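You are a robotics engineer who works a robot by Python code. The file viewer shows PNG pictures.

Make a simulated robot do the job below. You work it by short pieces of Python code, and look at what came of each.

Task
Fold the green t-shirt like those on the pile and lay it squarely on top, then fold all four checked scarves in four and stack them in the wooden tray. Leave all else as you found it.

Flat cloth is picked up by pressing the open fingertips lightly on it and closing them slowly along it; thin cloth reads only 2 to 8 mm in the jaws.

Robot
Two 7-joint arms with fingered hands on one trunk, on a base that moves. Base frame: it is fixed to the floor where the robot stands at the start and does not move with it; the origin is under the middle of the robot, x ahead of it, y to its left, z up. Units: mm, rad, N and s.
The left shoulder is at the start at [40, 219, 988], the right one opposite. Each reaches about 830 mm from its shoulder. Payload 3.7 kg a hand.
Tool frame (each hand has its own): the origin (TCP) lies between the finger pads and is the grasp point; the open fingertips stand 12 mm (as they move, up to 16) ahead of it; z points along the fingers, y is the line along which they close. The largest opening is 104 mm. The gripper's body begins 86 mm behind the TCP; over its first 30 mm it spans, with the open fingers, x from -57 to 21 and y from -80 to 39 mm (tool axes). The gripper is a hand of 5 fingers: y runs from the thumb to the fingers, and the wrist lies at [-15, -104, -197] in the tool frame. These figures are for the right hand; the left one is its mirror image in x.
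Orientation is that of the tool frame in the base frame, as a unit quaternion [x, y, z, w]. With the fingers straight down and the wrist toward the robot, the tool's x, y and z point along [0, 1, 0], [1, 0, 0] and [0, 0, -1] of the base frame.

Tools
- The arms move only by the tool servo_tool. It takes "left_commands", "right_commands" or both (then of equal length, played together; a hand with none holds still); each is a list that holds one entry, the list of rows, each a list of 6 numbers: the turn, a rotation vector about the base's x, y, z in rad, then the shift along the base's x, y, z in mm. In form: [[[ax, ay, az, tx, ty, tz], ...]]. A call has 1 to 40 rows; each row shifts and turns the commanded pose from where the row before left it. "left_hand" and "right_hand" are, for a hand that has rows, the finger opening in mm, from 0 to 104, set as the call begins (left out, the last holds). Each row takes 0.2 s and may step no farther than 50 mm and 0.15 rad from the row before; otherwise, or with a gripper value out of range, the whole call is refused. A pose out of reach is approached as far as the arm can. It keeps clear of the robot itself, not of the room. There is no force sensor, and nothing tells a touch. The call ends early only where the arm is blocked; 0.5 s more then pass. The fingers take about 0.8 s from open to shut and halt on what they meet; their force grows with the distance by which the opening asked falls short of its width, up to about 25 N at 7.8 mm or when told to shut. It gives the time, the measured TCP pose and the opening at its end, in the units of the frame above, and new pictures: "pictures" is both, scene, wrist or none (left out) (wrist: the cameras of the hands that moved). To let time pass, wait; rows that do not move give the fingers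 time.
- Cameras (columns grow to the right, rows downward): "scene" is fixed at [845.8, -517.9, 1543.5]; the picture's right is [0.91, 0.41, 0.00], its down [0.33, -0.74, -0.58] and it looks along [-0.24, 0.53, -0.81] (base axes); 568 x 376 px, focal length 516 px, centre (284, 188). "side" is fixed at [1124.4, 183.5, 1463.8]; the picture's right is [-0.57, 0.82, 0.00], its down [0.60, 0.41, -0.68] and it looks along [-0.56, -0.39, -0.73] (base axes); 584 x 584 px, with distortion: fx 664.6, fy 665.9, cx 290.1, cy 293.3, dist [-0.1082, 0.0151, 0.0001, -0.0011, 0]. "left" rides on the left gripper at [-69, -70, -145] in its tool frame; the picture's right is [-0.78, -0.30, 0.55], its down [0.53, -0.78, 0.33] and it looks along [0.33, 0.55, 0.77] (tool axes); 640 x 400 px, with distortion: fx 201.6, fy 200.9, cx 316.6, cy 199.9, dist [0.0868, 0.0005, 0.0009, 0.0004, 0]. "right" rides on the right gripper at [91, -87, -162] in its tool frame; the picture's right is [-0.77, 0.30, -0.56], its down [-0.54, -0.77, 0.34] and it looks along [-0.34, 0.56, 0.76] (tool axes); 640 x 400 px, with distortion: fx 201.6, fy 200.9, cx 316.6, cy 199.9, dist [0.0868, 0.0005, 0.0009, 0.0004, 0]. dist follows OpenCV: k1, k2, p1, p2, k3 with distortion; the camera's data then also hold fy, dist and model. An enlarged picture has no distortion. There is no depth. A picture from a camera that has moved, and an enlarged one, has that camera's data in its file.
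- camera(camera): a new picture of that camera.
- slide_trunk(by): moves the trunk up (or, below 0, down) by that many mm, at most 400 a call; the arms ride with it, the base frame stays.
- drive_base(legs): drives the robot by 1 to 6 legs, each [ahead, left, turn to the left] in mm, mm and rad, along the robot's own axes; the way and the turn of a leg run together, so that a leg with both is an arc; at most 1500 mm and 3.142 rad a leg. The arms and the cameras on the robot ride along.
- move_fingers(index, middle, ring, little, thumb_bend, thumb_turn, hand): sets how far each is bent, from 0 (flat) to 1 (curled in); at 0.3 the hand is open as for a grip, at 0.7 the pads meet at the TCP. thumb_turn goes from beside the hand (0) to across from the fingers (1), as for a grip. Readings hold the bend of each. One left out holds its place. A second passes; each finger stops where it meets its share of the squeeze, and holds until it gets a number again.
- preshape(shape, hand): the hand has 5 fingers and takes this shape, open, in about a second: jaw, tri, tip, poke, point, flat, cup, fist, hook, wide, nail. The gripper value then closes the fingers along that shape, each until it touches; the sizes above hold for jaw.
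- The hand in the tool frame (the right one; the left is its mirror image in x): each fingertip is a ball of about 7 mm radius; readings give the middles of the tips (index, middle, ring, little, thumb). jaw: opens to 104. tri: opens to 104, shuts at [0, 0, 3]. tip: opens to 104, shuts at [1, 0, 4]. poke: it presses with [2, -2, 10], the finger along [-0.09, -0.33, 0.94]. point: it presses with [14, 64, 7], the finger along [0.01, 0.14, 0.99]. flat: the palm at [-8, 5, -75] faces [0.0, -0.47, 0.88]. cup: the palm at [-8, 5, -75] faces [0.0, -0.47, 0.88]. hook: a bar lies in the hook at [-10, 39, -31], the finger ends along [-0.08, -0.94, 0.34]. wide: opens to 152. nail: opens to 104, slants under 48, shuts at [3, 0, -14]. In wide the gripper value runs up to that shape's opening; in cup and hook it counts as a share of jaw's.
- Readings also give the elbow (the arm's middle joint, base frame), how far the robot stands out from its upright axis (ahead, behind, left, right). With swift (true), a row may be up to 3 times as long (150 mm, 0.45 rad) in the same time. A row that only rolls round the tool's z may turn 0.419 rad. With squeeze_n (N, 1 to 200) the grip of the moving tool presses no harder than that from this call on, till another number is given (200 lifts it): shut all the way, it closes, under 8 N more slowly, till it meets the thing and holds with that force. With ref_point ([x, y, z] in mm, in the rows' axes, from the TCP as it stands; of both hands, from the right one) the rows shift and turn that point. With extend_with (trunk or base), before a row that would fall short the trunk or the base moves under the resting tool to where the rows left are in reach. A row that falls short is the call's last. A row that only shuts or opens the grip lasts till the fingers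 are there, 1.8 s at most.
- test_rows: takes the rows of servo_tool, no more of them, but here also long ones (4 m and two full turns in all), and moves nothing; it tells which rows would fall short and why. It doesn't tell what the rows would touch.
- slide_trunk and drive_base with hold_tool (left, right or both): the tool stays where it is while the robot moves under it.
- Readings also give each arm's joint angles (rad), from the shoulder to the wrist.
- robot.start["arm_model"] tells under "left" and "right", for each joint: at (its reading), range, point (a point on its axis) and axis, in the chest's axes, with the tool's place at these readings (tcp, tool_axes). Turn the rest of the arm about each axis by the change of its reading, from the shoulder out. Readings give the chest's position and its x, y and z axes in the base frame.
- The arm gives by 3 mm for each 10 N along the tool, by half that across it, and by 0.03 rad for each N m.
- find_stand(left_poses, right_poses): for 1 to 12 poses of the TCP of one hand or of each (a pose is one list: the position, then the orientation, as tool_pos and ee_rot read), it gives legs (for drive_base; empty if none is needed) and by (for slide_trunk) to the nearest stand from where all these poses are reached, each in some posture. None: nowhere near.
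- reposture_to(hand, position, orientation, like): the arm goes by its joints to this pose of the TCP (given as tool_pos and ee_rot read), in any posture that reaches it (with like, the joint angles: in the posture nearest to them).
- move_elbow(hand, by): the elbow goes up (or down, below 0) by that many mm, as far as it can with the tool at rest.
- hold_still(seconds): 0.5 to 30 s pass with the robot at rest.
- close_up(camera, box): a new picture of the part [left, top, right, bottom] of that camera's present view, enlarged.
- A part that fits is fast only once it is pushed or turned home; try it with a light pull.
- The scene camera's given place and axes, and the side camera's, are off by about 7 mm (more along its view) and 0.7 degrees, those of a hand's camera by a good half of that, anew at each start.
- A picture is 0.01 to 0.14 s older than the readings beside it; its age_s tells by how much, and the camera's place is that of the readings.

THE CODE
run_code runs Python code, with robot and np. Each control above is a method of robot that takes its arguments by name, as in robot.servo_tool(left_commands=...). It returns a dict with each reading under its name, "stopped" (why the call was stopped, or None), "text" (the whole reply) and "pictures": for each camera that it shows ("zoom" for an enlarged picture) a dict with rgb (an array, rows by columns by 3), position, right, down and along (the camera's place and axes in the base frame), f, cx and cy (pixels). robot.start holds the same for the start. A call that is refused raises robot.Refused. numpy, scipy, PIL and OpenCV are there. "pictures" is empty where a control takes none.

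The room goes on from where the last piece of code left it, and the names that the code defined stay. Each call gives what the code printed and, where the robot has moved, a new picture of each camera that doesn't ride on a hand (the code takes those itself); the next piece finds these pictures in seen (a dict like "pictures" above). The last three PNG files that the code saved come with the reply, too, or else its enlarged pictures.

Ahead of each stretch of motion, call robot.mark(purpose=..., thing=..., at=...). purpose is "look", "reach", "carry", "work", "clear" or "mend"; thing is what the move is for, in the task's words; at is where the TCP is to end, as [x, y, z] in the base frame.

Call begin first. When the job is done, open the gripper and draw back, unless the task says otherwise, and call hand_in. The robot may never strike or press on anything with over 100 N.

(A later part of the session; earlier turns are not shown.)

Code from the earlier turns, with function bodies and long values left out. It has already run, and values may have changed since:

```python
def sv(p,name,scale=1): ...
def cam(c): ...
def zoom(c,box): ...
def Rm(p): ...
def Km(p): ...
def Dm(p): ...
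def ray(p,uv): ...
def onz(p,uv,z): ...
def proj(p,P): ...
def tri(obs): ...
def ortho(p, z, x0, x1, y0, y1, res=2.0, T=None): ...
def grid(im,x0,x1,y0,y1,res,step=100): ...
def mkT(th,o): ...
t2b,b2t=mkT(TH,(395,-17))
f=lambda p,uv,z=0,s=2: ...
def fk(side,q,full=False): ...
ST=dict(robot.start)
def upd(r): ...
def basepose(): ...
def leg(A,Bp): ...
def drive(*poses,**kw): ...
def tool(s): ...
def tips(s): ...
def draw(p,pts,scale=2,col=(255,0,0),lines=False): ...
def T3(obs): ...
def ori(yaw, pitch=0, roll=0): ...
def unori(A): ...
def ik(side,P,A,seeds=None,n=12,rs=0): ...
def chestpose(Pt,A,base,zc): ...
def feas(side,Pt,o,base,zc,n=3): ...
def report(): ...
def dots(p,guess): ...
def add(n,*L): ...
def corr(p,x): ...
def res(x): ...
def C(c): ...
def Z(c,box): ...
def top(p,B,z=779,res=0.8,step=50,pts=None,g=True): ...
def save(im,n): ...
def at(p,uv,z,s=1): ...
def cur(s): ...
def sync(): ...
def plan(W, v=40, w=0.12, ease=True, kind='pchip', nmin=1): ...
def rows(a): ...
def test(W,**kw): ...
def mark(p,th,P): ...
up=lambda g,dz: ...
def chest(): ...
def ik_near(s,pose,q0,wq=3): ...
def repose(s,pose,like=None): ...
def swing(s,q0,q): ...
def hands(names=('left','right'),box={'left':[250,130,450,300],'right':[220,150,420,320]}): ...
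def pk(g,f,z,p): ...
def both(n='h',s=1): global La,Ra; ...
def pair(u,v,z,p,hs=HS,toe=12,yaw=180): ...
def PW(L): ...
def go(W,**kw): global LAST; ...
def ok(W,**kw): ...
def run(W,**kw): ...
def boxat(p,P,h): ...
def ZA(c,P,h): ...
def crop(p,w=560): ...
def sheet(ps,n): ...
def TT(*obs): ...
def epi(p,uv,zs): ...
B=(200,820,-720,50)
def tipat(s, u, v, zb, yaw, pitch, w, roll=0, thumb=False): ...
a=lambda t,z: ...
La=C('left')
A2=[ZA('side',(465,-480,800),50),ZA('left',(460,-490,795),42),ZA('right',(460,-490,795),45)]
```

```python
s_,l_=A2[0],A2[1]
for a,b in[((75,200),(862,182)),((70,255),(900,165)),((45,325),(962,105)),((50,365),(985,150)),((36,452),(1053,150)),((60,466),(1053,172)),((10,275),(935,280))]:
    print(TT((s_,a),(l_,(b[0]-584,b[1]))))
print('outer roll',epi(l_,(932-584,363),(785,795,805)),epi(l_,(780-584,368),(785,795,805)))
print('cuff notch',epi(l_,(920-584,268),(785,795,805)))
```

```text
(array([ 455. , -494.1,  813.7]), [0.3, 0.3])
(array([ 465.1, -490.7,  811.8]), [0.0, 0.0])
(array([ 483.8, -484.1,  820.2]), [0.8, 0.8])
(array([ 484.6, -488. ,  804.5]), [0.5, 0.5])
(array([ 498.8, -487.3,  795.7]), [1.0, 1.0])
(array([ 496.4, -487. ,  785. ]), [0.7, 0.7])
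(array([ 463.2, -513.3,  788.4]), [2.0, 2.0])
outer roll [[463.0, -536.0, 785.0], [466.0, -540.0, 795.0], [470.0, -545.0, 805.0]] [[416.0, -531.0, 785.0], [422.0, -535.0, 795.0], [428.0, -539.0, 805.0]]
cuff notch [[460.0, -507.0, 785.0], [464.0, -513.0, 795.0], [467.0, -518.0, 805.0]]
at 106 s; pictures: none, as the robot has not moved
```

```python
G=np.array([469,-489,812,108,0,0.])
mark('mend','green t-shirt',G)
run({'left':[up(G,45)+[0,-8,0,0,0,0],G]},grip=34,v=30)
run({'left':[G]},grip=0,sq=6,hold=4)
print(ST['left_fingertips'])
run({'left':[(462,-505,835,105,0,0),(425,-552,830,92,0,0)]},sq=8,v=22)
La=C('left')
A2=[ZA('side',(420,-470,790),100),ZA('left',(440,-510,790),105)];sheet(A2,'a');save(top(La,B),'b')
```

```text
left [ 471.3 -489.3  812.1  108.1    0.    -0.3] err [ 2.3 -0.3  0.1  0.1  0.  -0.3] w 35.5 t 107.7
left [ 471.1 -489.6  812.3  108.1    0.    -0.3] err [ 2.1 -0.6  0.3  0.1  0.  -0.3] w 0.0 t 110.0
[[-7.7, 3.3, 4.4], [11.1, 1.2, 4.2], [27.7, -0.9, 0.2], [42.8, 2.1, -12.6], [0.2, -8.4, 3.6]]
left [ 427.6 -552.9  830.1   91.9    0.3   -0.1] err [ 2.6 -0.9  0.1 -0.1  0.3 -0.1] w 0.0 t 111.7
a offsets [  0 584]
at 114 s; pictures: scene, side, a.png, b.png
```

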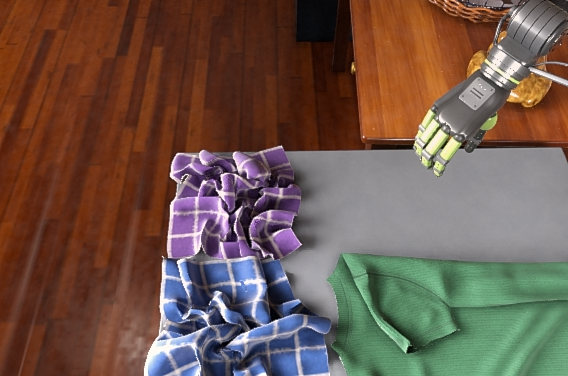

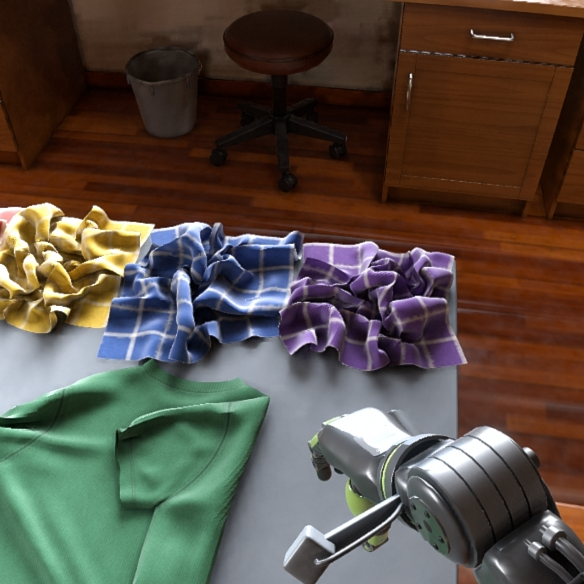

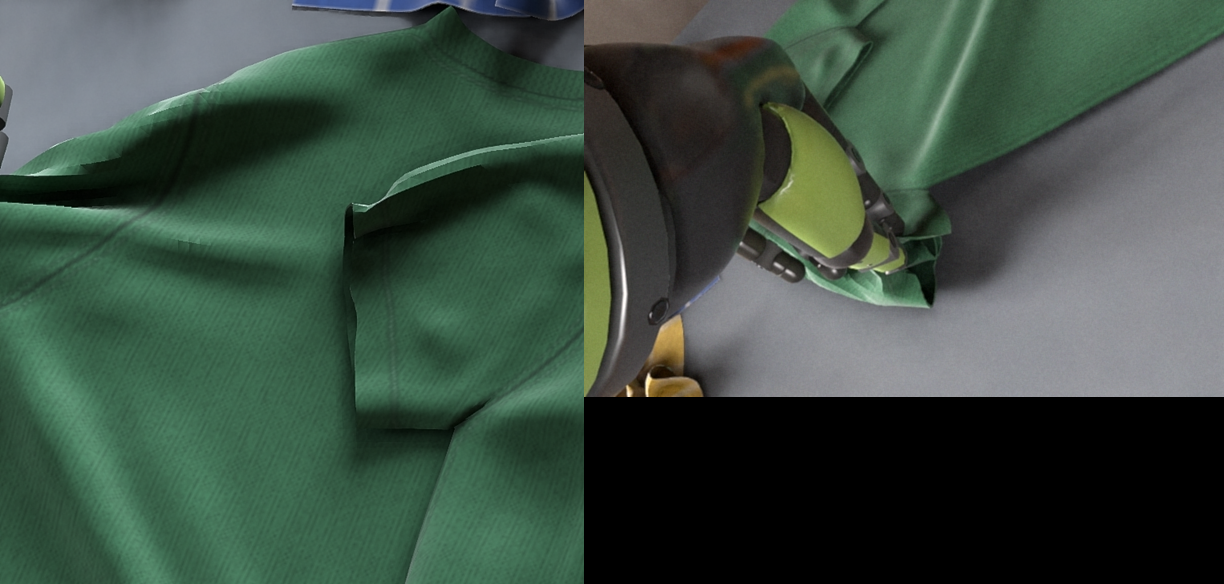

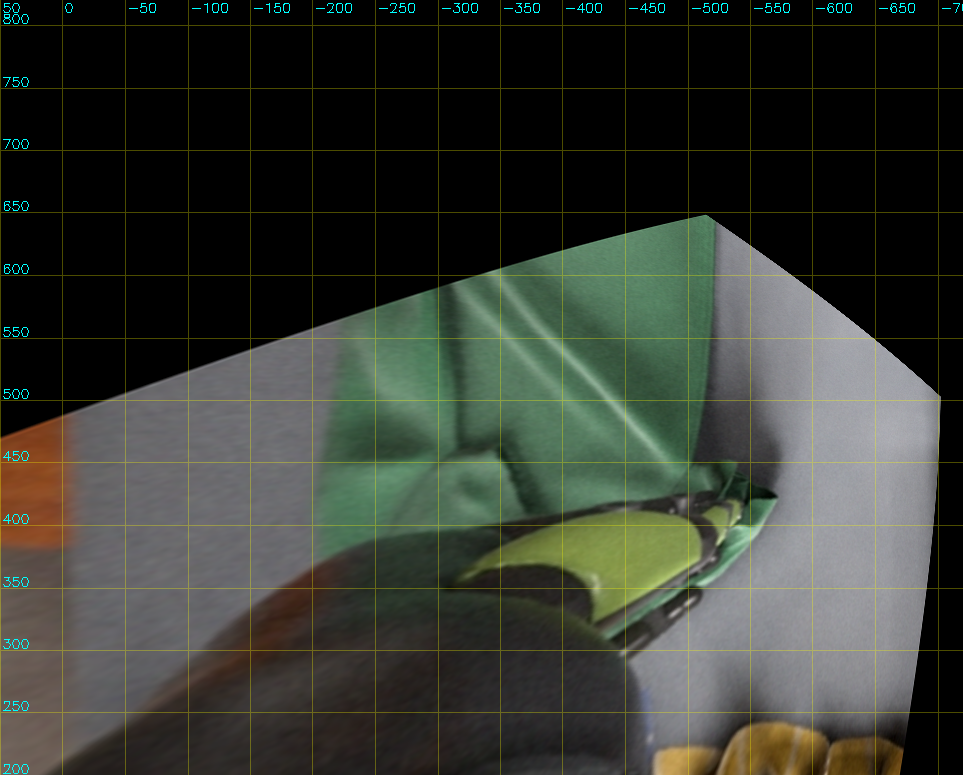

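```python
run({'left':[(430,-562,800,92,0,0)]},v=15)
run({'left':[(430,-562,803,92,0,0)]},grip=44,hold=1)
run({'left':[(430,-565,835,95,0,0),(420,-615,875,110,0,0)]},v=35)
La=C('left')
A2=[ZA('side',(400,-480,790),100),ZA('left',(420,-545,790),80)];sheet(A2,'a');save(top(La,B),'b')
```

```text
left [ 432.4 -563.2  800.6   92.     0.4    0. ] err [ 2.4 -1.2  0.6 -0.   0.4  0. ] w 0.0 t 116.0
left [ 432.3 -563.1  803.2   92.     0.2   -0.1] err [ 2.3 -1.1  0.2 -0.   0.2 -0.1] w 39.3 t 116.9
left [ 421.9 -615.9  875.7  109.8   -0.    -0.1] err [ 1.9 -0.9  0.7 -0.2 -0.  -0.1] w 44.5 t 118.7
a offsets [  0 584]
at 119 s; pictures: scene, side, a.png, b.png
```

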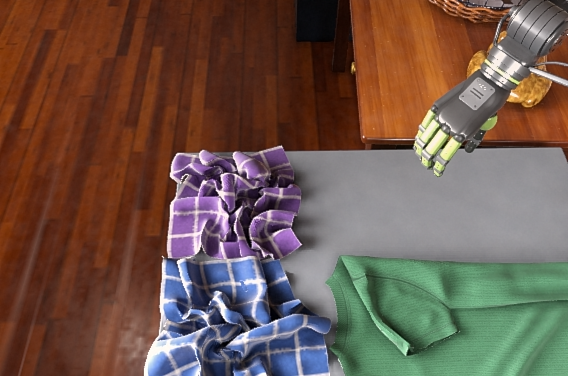

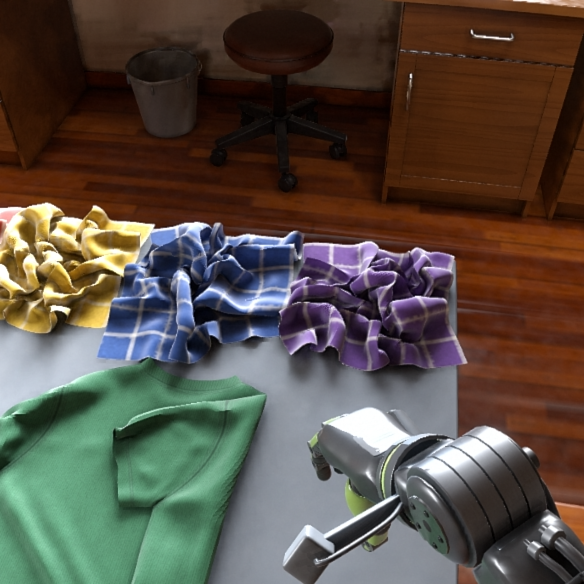

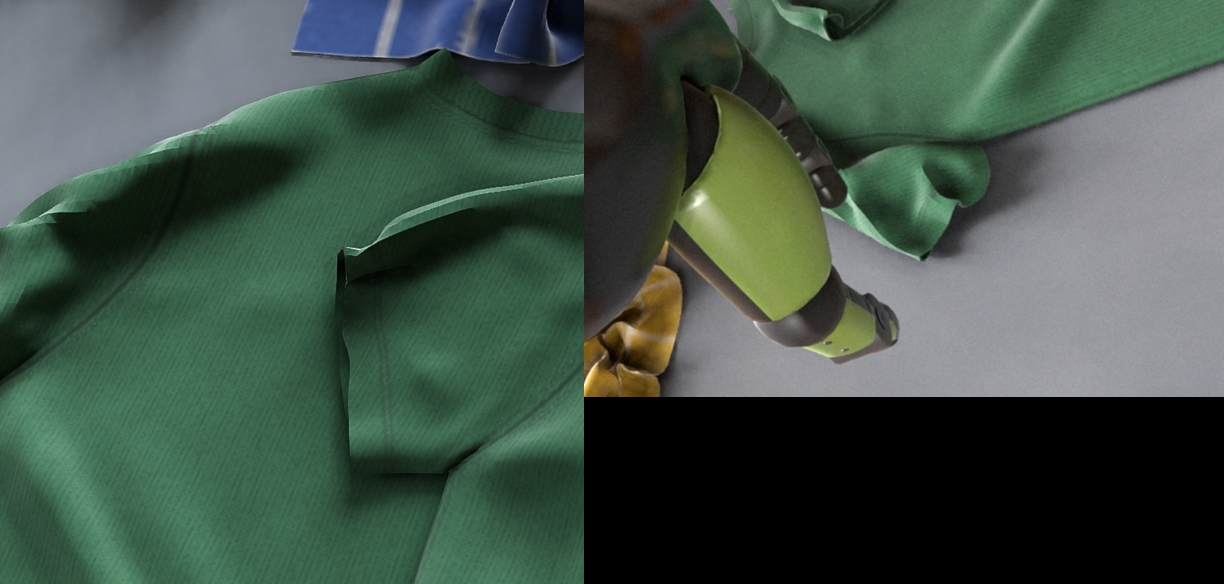

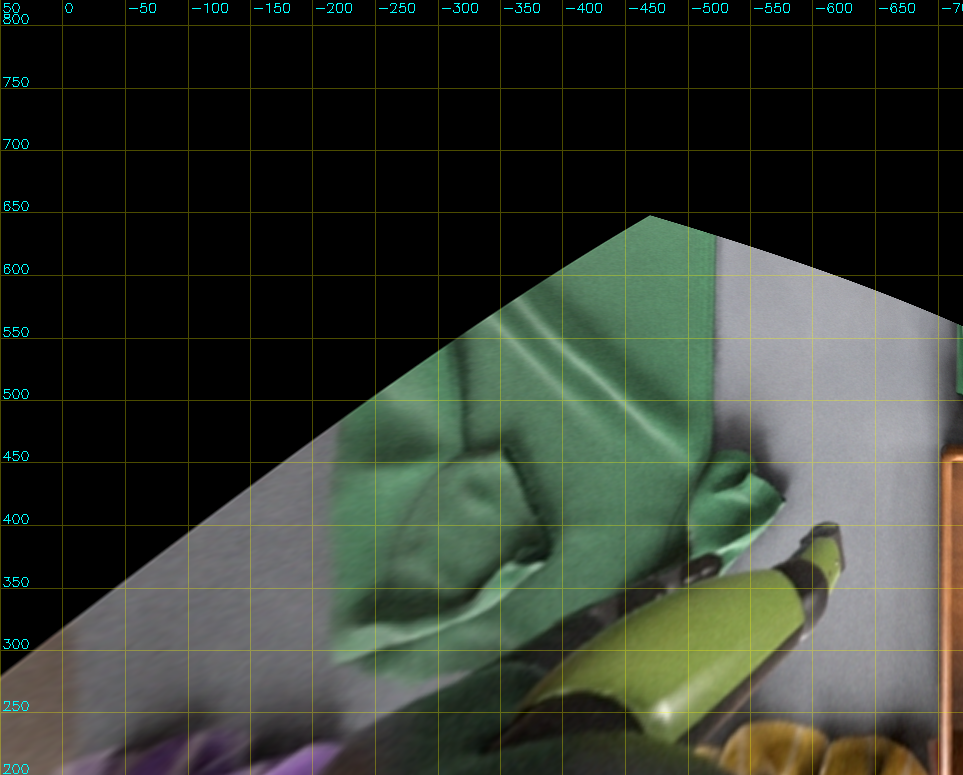

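```python
A3=[ZA('left',(425,-550,790),32)];sv(A3[0],'a.png',2)
Ra=C('right');sv(Ra,'b.png',1.5)
print(b2t(A3[0]['position']))
```

```text
[ 494.2 -696.2 1017.7]
at 119 s; pictures: a.png, b.png
```

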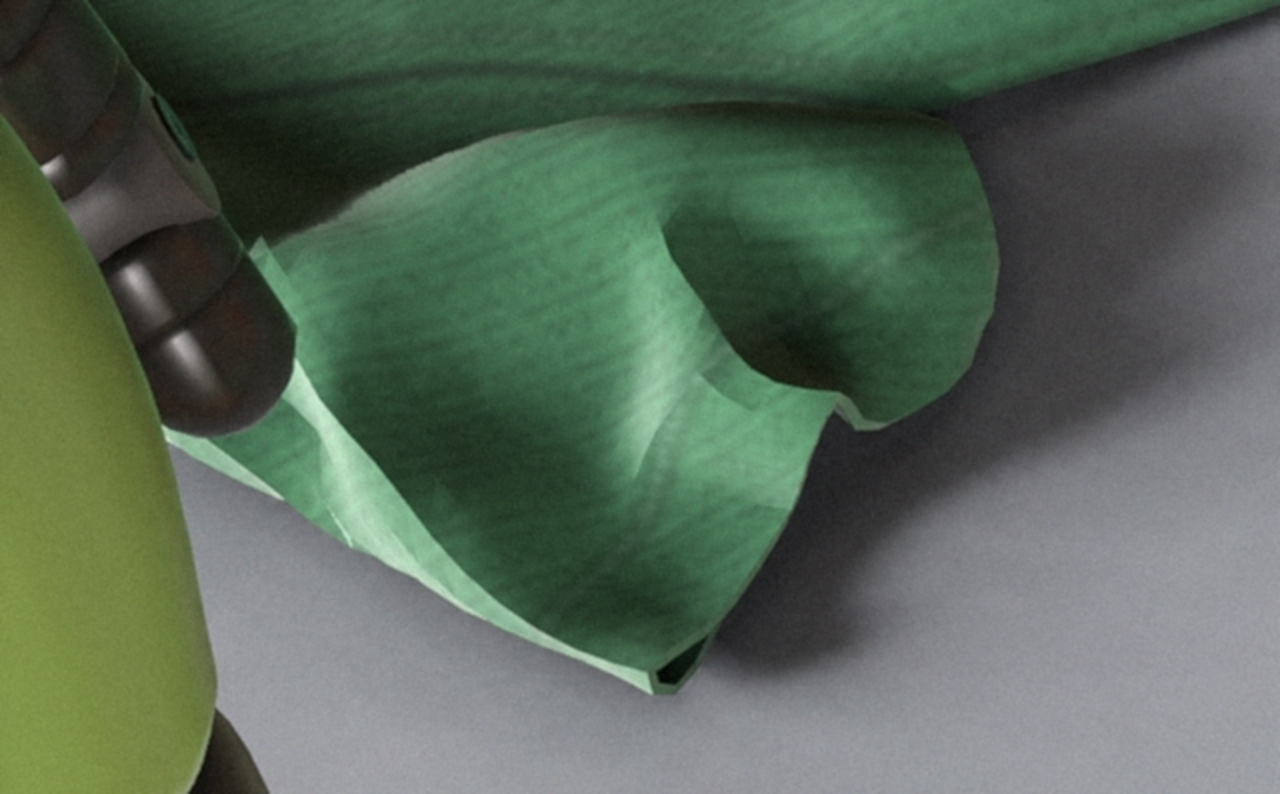

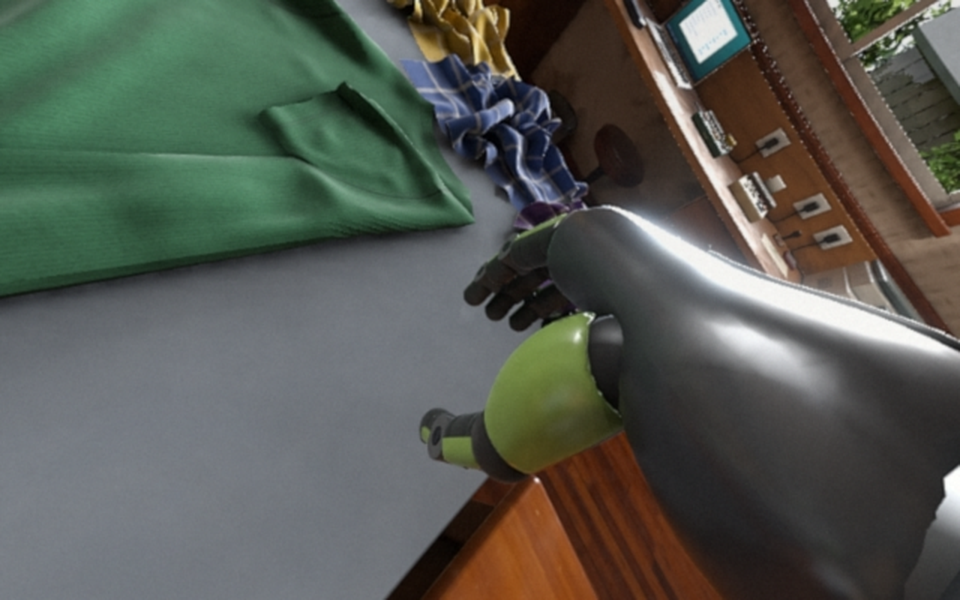

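```python
print(epi(A3[0],(333,345),(780,790,800,810)))
GLs=np.array([419,-575,792,95,0,0.])
W={'left':[up(GLs,62)+[0,-18,0,7,0,0],up(GLs,40)],'right':[(620,-320,900,235,0,0),(712,-480,860,255,0,0)]}
print(ok(W,v=42))
```

```text
[[420.0, -579.0, 780.0], [424.0, -584.0, 790.0], [427.0, -589.0, 800.0], [430.0, -594.0, 810.0]]
True
at 119 s; pictures: scene, side
```

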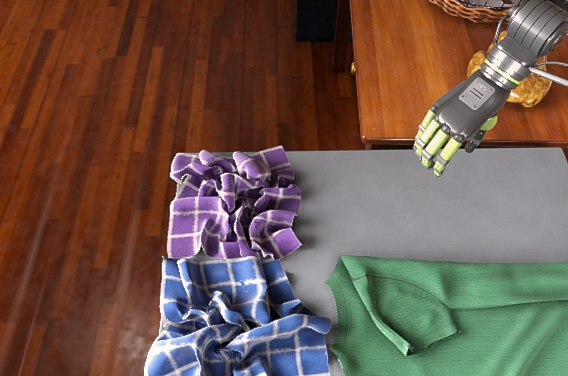

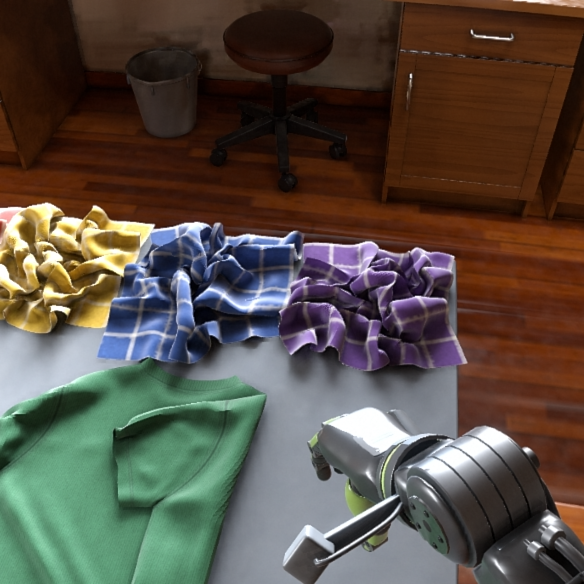

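```python
mark('reach','green t-shirt',GLs)
go(W,grip=30,v=42);report()
La=C('left');Ra=C('right')
A4=[ZA('left',(425,-570,790),50)];sv(A4[0],'a.png',1.5)
save(top(Ra,B),'b');save(top(C('scene'),B),'c')
```

```text
left [ 421.1 -576.8  831.7   95.1    0.1   -0.3] err [ 2.1 -1.8 -0.3  0.1  0.1 -0.3] w 31.3 t 122.2
right [ 713.6 -481.3  861.6  254.7    0.3   -0.1] err [ 1.6 -1.3  1.6 -0.3  0.3 -0.1] w 29.4 t 122.2
left [ 421.1 -576.8  831.7] [95.1  0.1 -0.3] w 31.3 q [1.37, 0.65, -1.34, 0.96, 1.99, -1.33, -1.25] elbow [ 702. -751. 1037.]
right [ 713.6 -481.3  861.6] [254.7   0.3  -0.1] w 29.4 q [1.39, 0.2, -1.51, 2.11, 1.05, -1.14, 0.63] elbow [ 661.  -91. 1030.]
base [1005.4 -359.5  179.2] chest z 1085.2 t 122.2
at 122 s; pictures: scene, side, a.png, b.png, c.png
```

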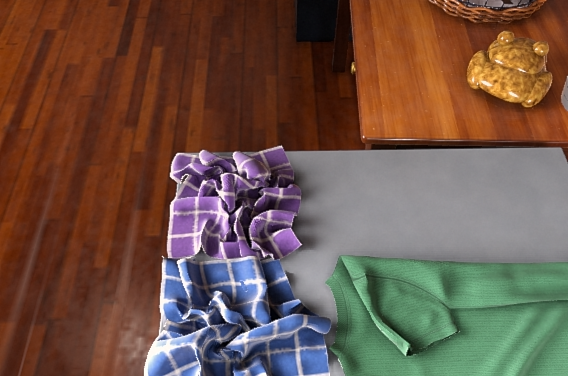

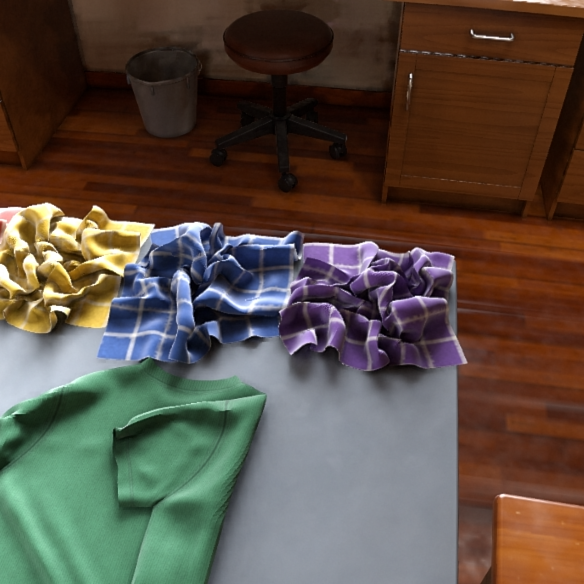

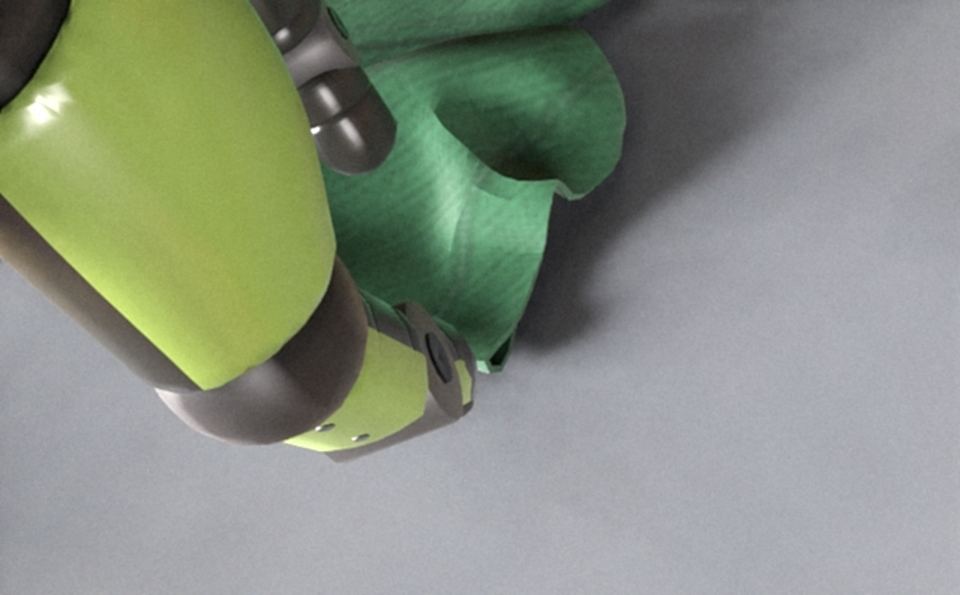

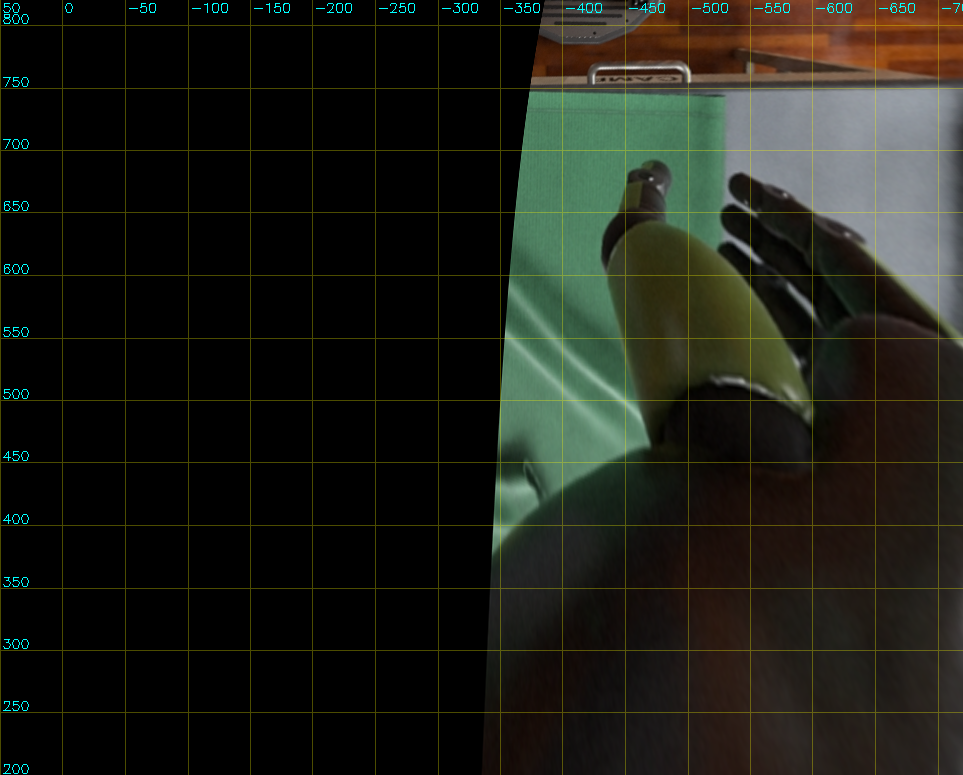

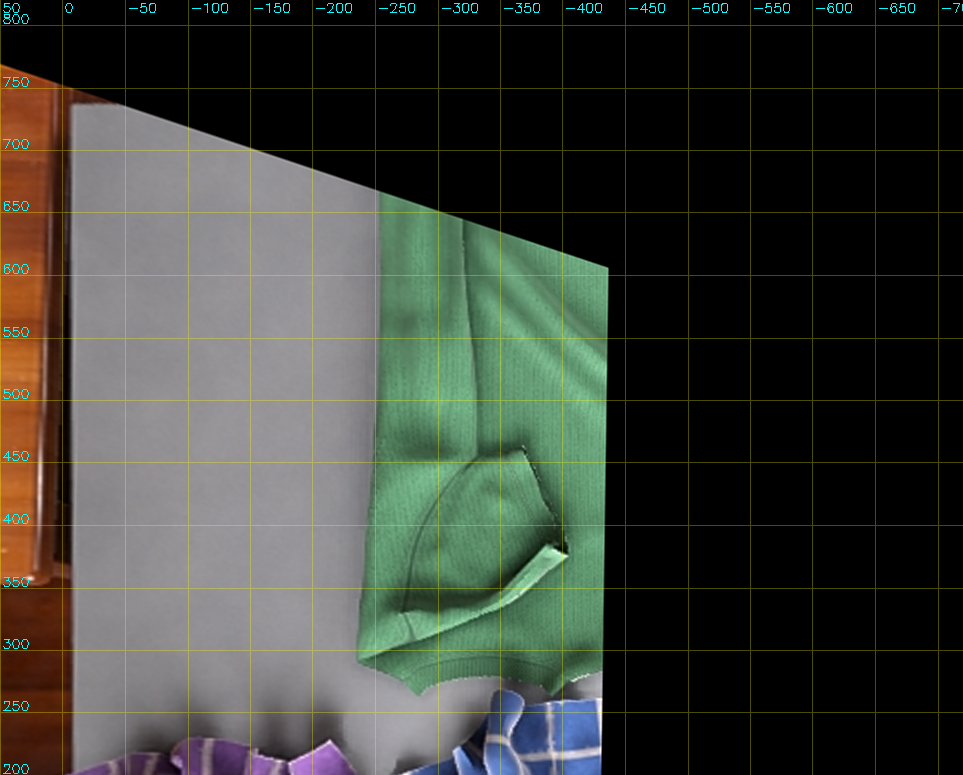

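```python
print(TT((A3[0],(333,345)),(A4[0],(494/1.5,370/1.5))),TT((A3[0],(418,198)),(A4[0],(556/1.5,181/1.5))),TT((A3[0],(331,112)),(A4[0],(435/1.5,108/1.5))))
```

```text
(array([ 414.9, -570.3,  762.3]), [0.4, 0.4]) (array([ 445.3, -558.8,  793.8]), [0.4, 0.4]) (array([ 432.6, -538. ,  802.2]), [0.4, 0.4])
at 122 s; pictures: none, as the robot has not moved
```

```python
GLs=np.array([413,-570,791,95,0,0.]);GRh=np.array([720,-515,787.5,262,0,0.])
mark('reach','green t-shirt',GRh)
run({'left':[up(GLs,25),GLs],'right':[up(GRh,25),GRh]},v=22)
run({'left':[GLs],'right':[GRh]},grip=0,sq=7,hold=4)
print(ST['left_fingertips'],ST['right_fingertips'])
hands()
```

```text
left [ 414.9 -571.2  793.9   94.9    0.3   -0.1] err [ 1.9 -1.2  2.9 -0.1  0.3 -0.1] w 31.3 t 123.9
right [ 722.4 -516.8  791.   261.7    0.2    0.1] err [ 2.4 -1.8  3.5 -0.3  0.2  0.1] w 29.6 t 123.9
left [ 414.8 -570.4  794.4   94.9    0.3   -0.1] err [ 1.8 -0.4  3.4 -0.1  0.3 -0.1] w 0.0 t 126.0
right [ 722.3 -516.5  791.8  261.7    0.4    0.2] err [ 2.3 -1.5  4.3 -0.3  0.4  0.2] w 0.0 t 126.0
[[-5.8, 3.6, 4.0], [11.3, 1.9, 3.7], [27.8, -0.6, -0.4], [43.2, 0.5, -11.6], [0.3, -9.0, 3.4]] [[6.1, 2.2, 3.2], [-10.9, 2.1, 5.2], [-28.0, 0.5, 1.5], [-42.7, 1.6, -13.6], [0.1, -9.5, 4.4]]
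at 126 s; pictures: scene, side, h.png
```

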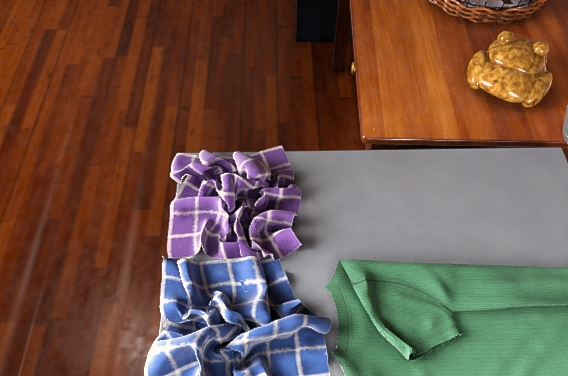

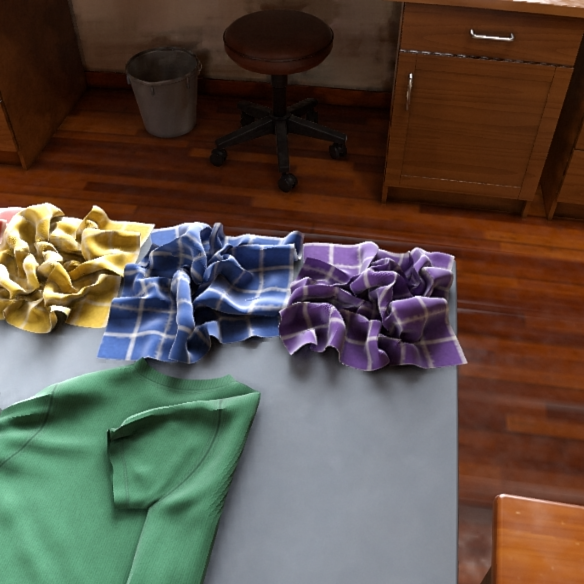

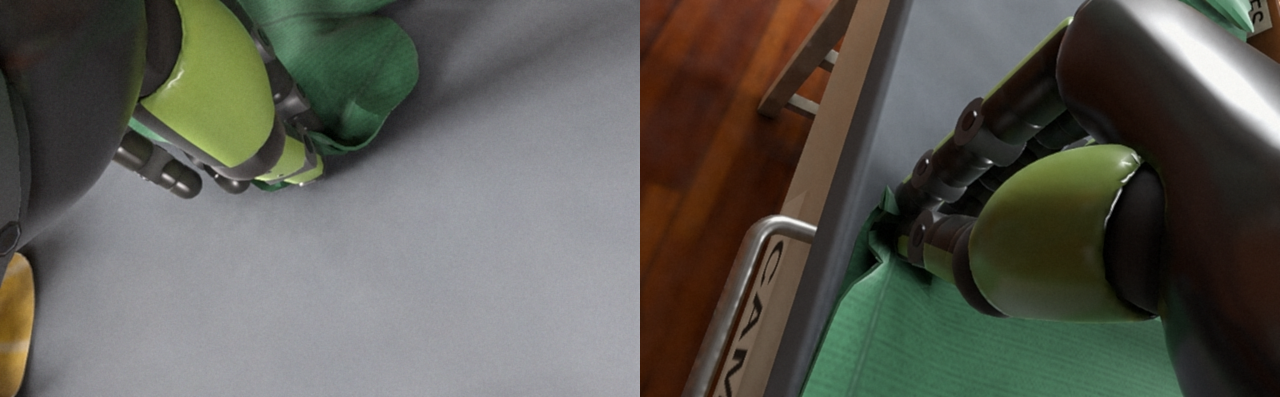

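```python
B=(220,800,-640,-160)
save(np.hstack([top(C('scene'),B,z=783,res=0.8),top(C('side'),B,z=783,res=0.8)]),'a')
```

```text
at 126 s; pictures: a.png
```

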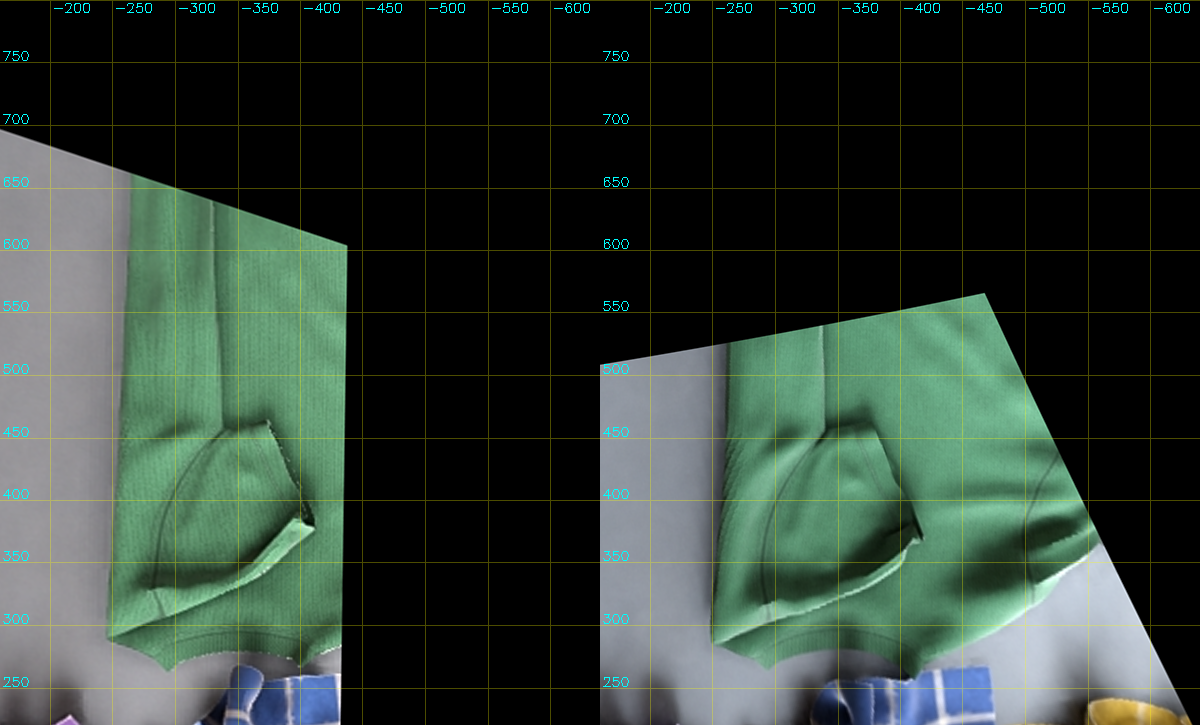

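```python
W={'left':[(393,-582,826,100,0,0),(386,-530,895,118,0,0),(384,-455,918,138,0,0),(384,-380,895,155,0,0),(384,-324,825,165,-5,0)],
   'right':[(721,-514,803,262,0,0),(722,-495,824,262,3,0),(722,-470,832,262,8,0),(722,-447,826,262,14,0),(722,-434,810,262,18,0)]}
mark('work','green t-shirt',W['left'][-1])
run(W,sq=9,v=30)
La=C('left');Ra=C('right')
save(np.hstack([top(La,B,z=783,res=0.8),top(C('side'),B,z=783,res=0.8)]),'a');both()
```

```text
left [ 386.8 -324.2  825.2  164.9   -4.7   -0.1] err [ 2.8 -0.2  0.2 -0.1  0.3 -0.1] w 0.0 t 130.2
right [ 723.5 -434.8  811.8  261.8   18.3   -0.2] err [ 1.5 -0.8  1.8 -0.2  0.3 -0.2] w 0.0 t 130.2
at 133 s; pictures: scene, side, a.png, h.png
```

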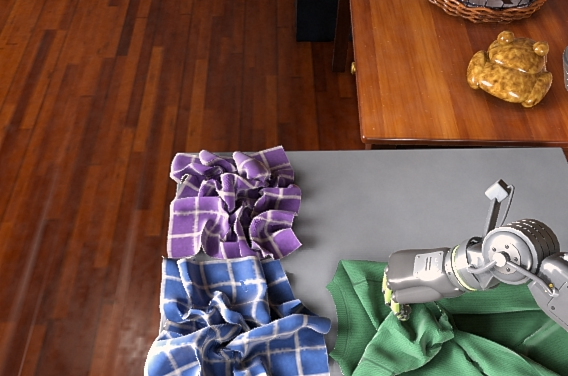

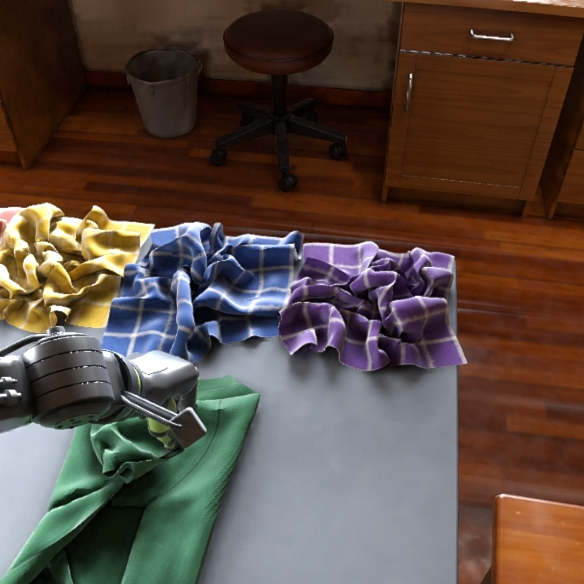

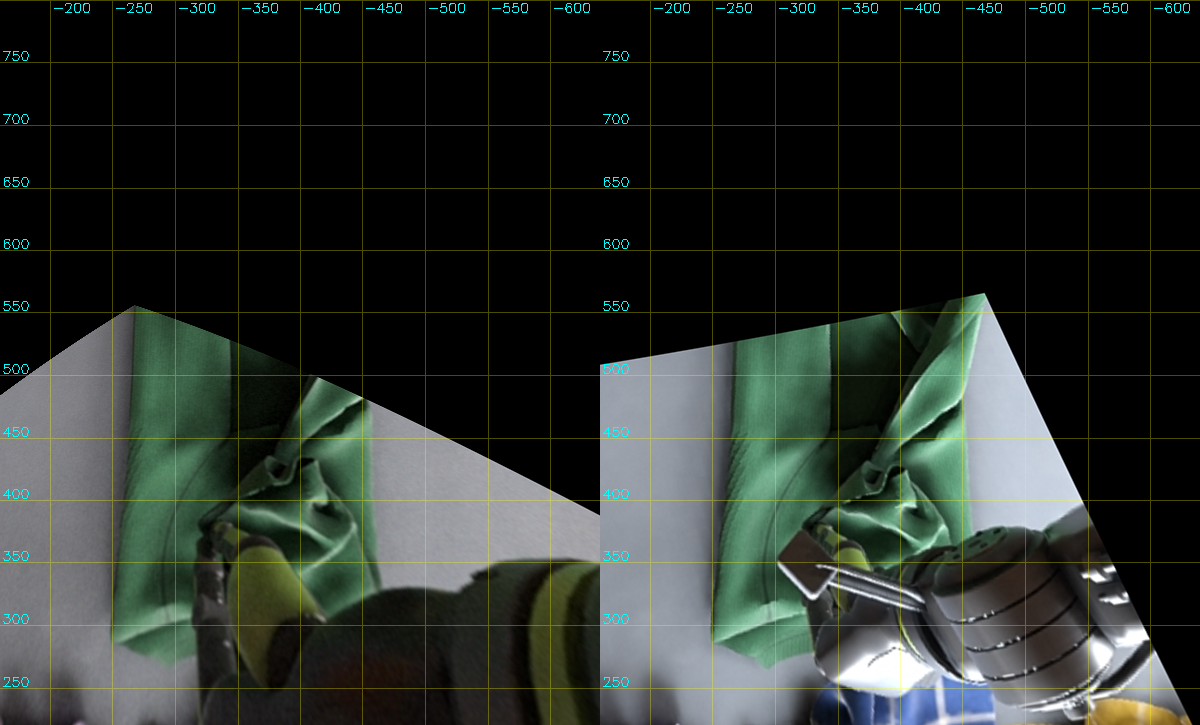

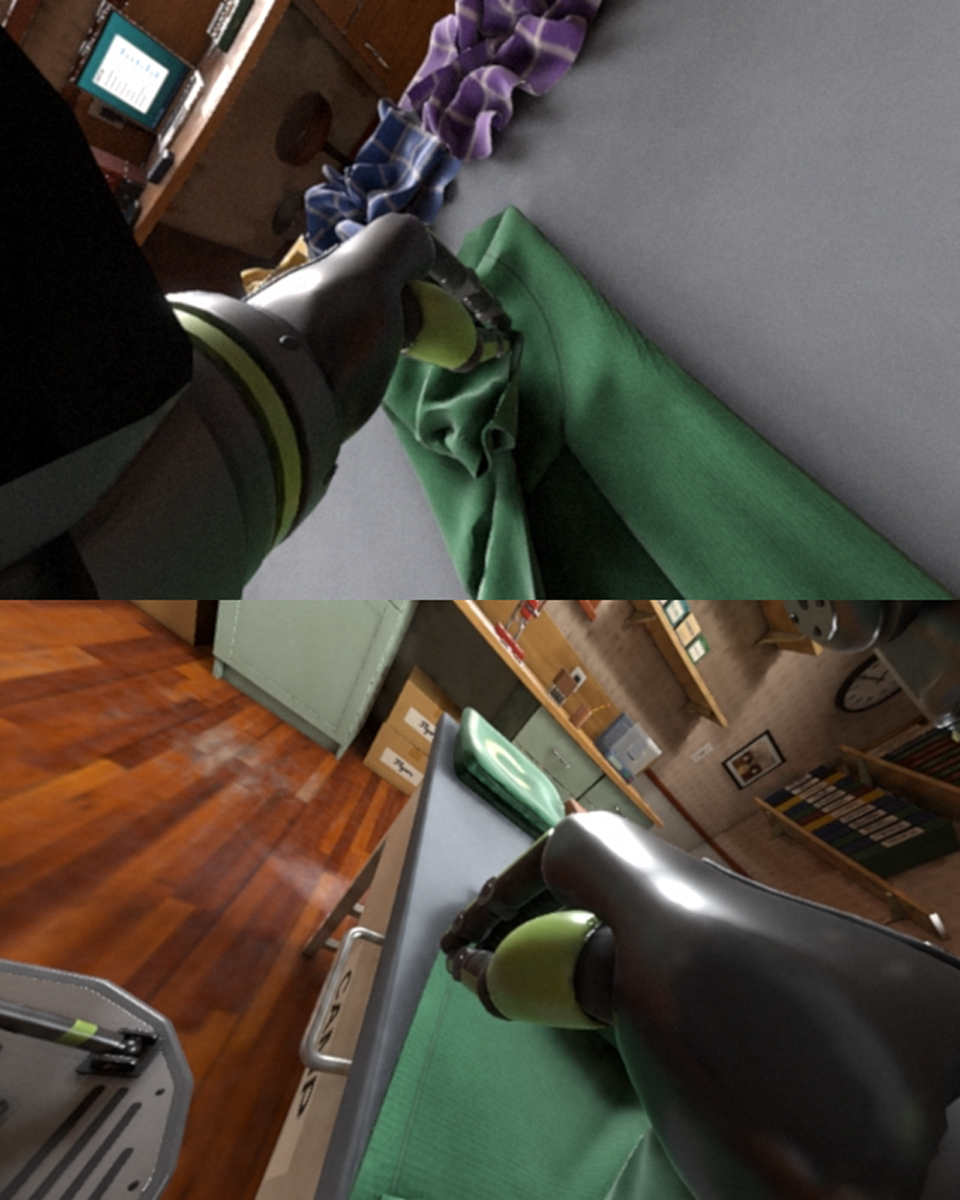

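```python
B=(220,800,-640,-160)
save(np.hstack([top(C('scene'),B,z=783,res=0.8),top(Ra,B,z=783,res=0.8)]),'a')
sheet([ZA('side',(450,-400,800),90),ZA('left',(420,-390,800),70)],'b')
print(ST['right_fingertips'])
```

```text
b offsets [  0 584]
[[5.9, 5.8, 4.4], [-10.6, 2.0, 2.4], [-28.8, 3.6, 0.7], [-43.3, 5.4, -13.0], [-1.6, -0.9, 2.7]]
at 138 s; pictures: a.png, b.png
```

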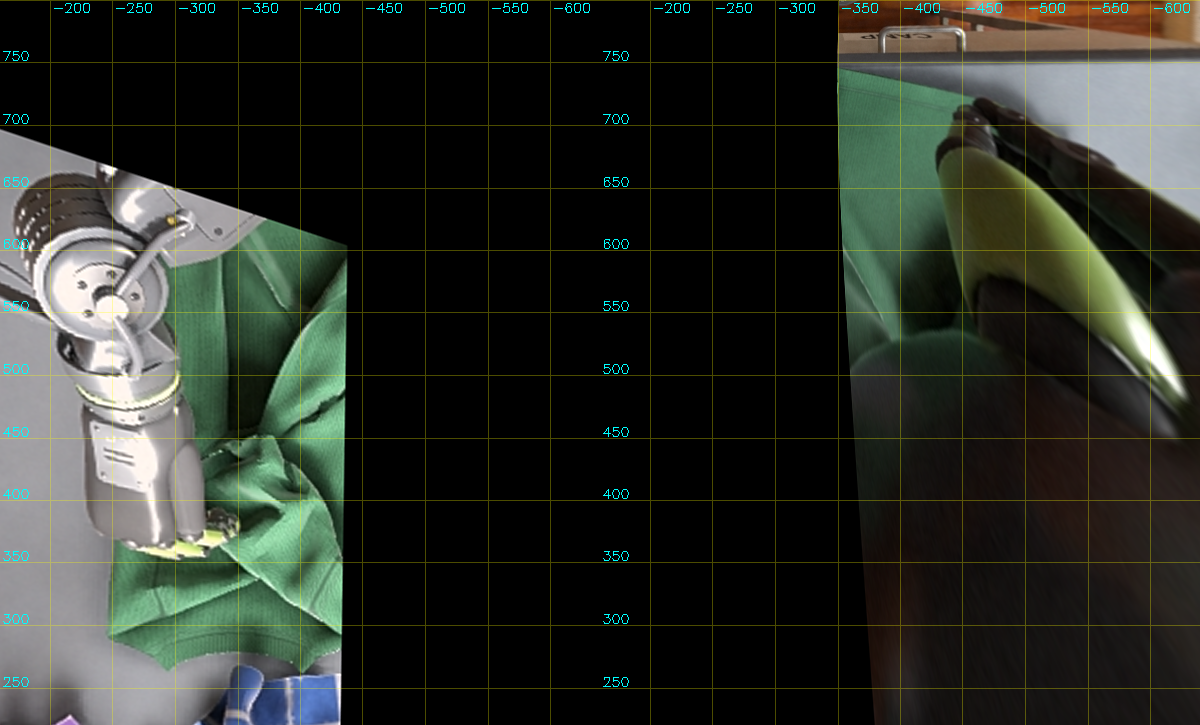

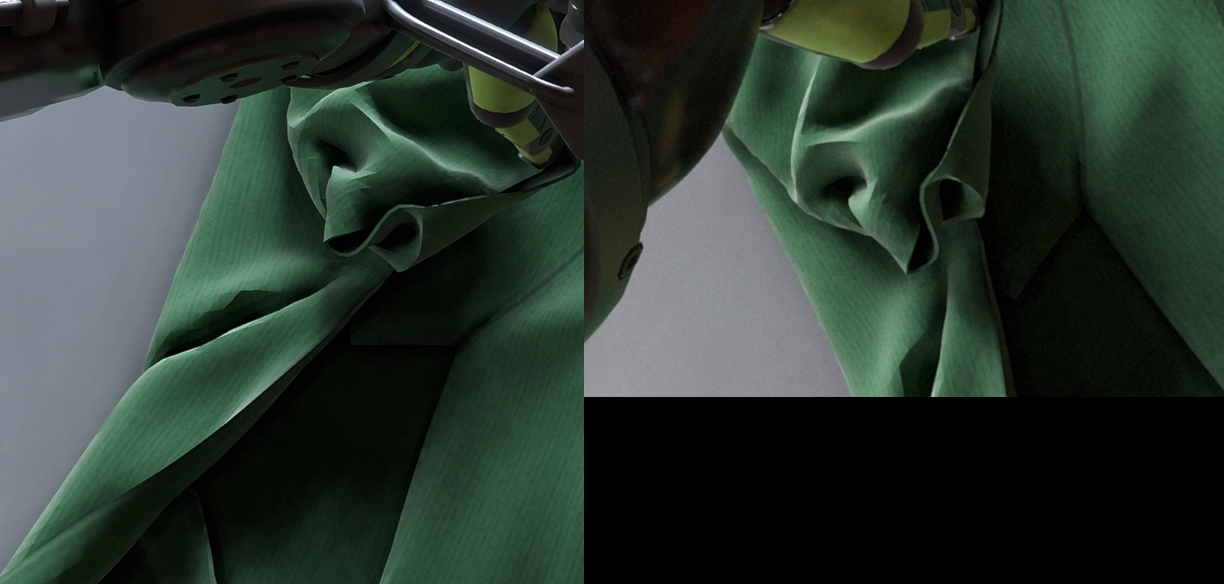

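```python
mark('mend','green t-shirt',(700,-500,850))
run({'left':[(410,-328,820,165,-5,0),(432,-336,812,165,-5,0)],'right':[(722,-450,835,260,10,0),(700,-485,860,255,0,0)]},grip={'right':32},v=22)
La=C('left');Ra=C('right')
save(np.hstack([top(C('side'),B,z=783,res=0.8),top(Ra,B,z=779,res=0.8)]),'a');sv(Ra,'b.png',1.5)
```

```text
left [ 434.2 -336.6  812.   164.9   -4.9   -0.2] err [ 2.2 -0.6  0.  -0.1  0.1 -0.2] w 0.0 t 139.9
right [ 701.7 -486.8  861.3  254.8    0.2    0.2] err [ 1.7 -1.8  1.3 -0.2  0.2  0.2] w 31.5 t 139.9
at 140 s; pictures: scene, side, a.png, b.png
```

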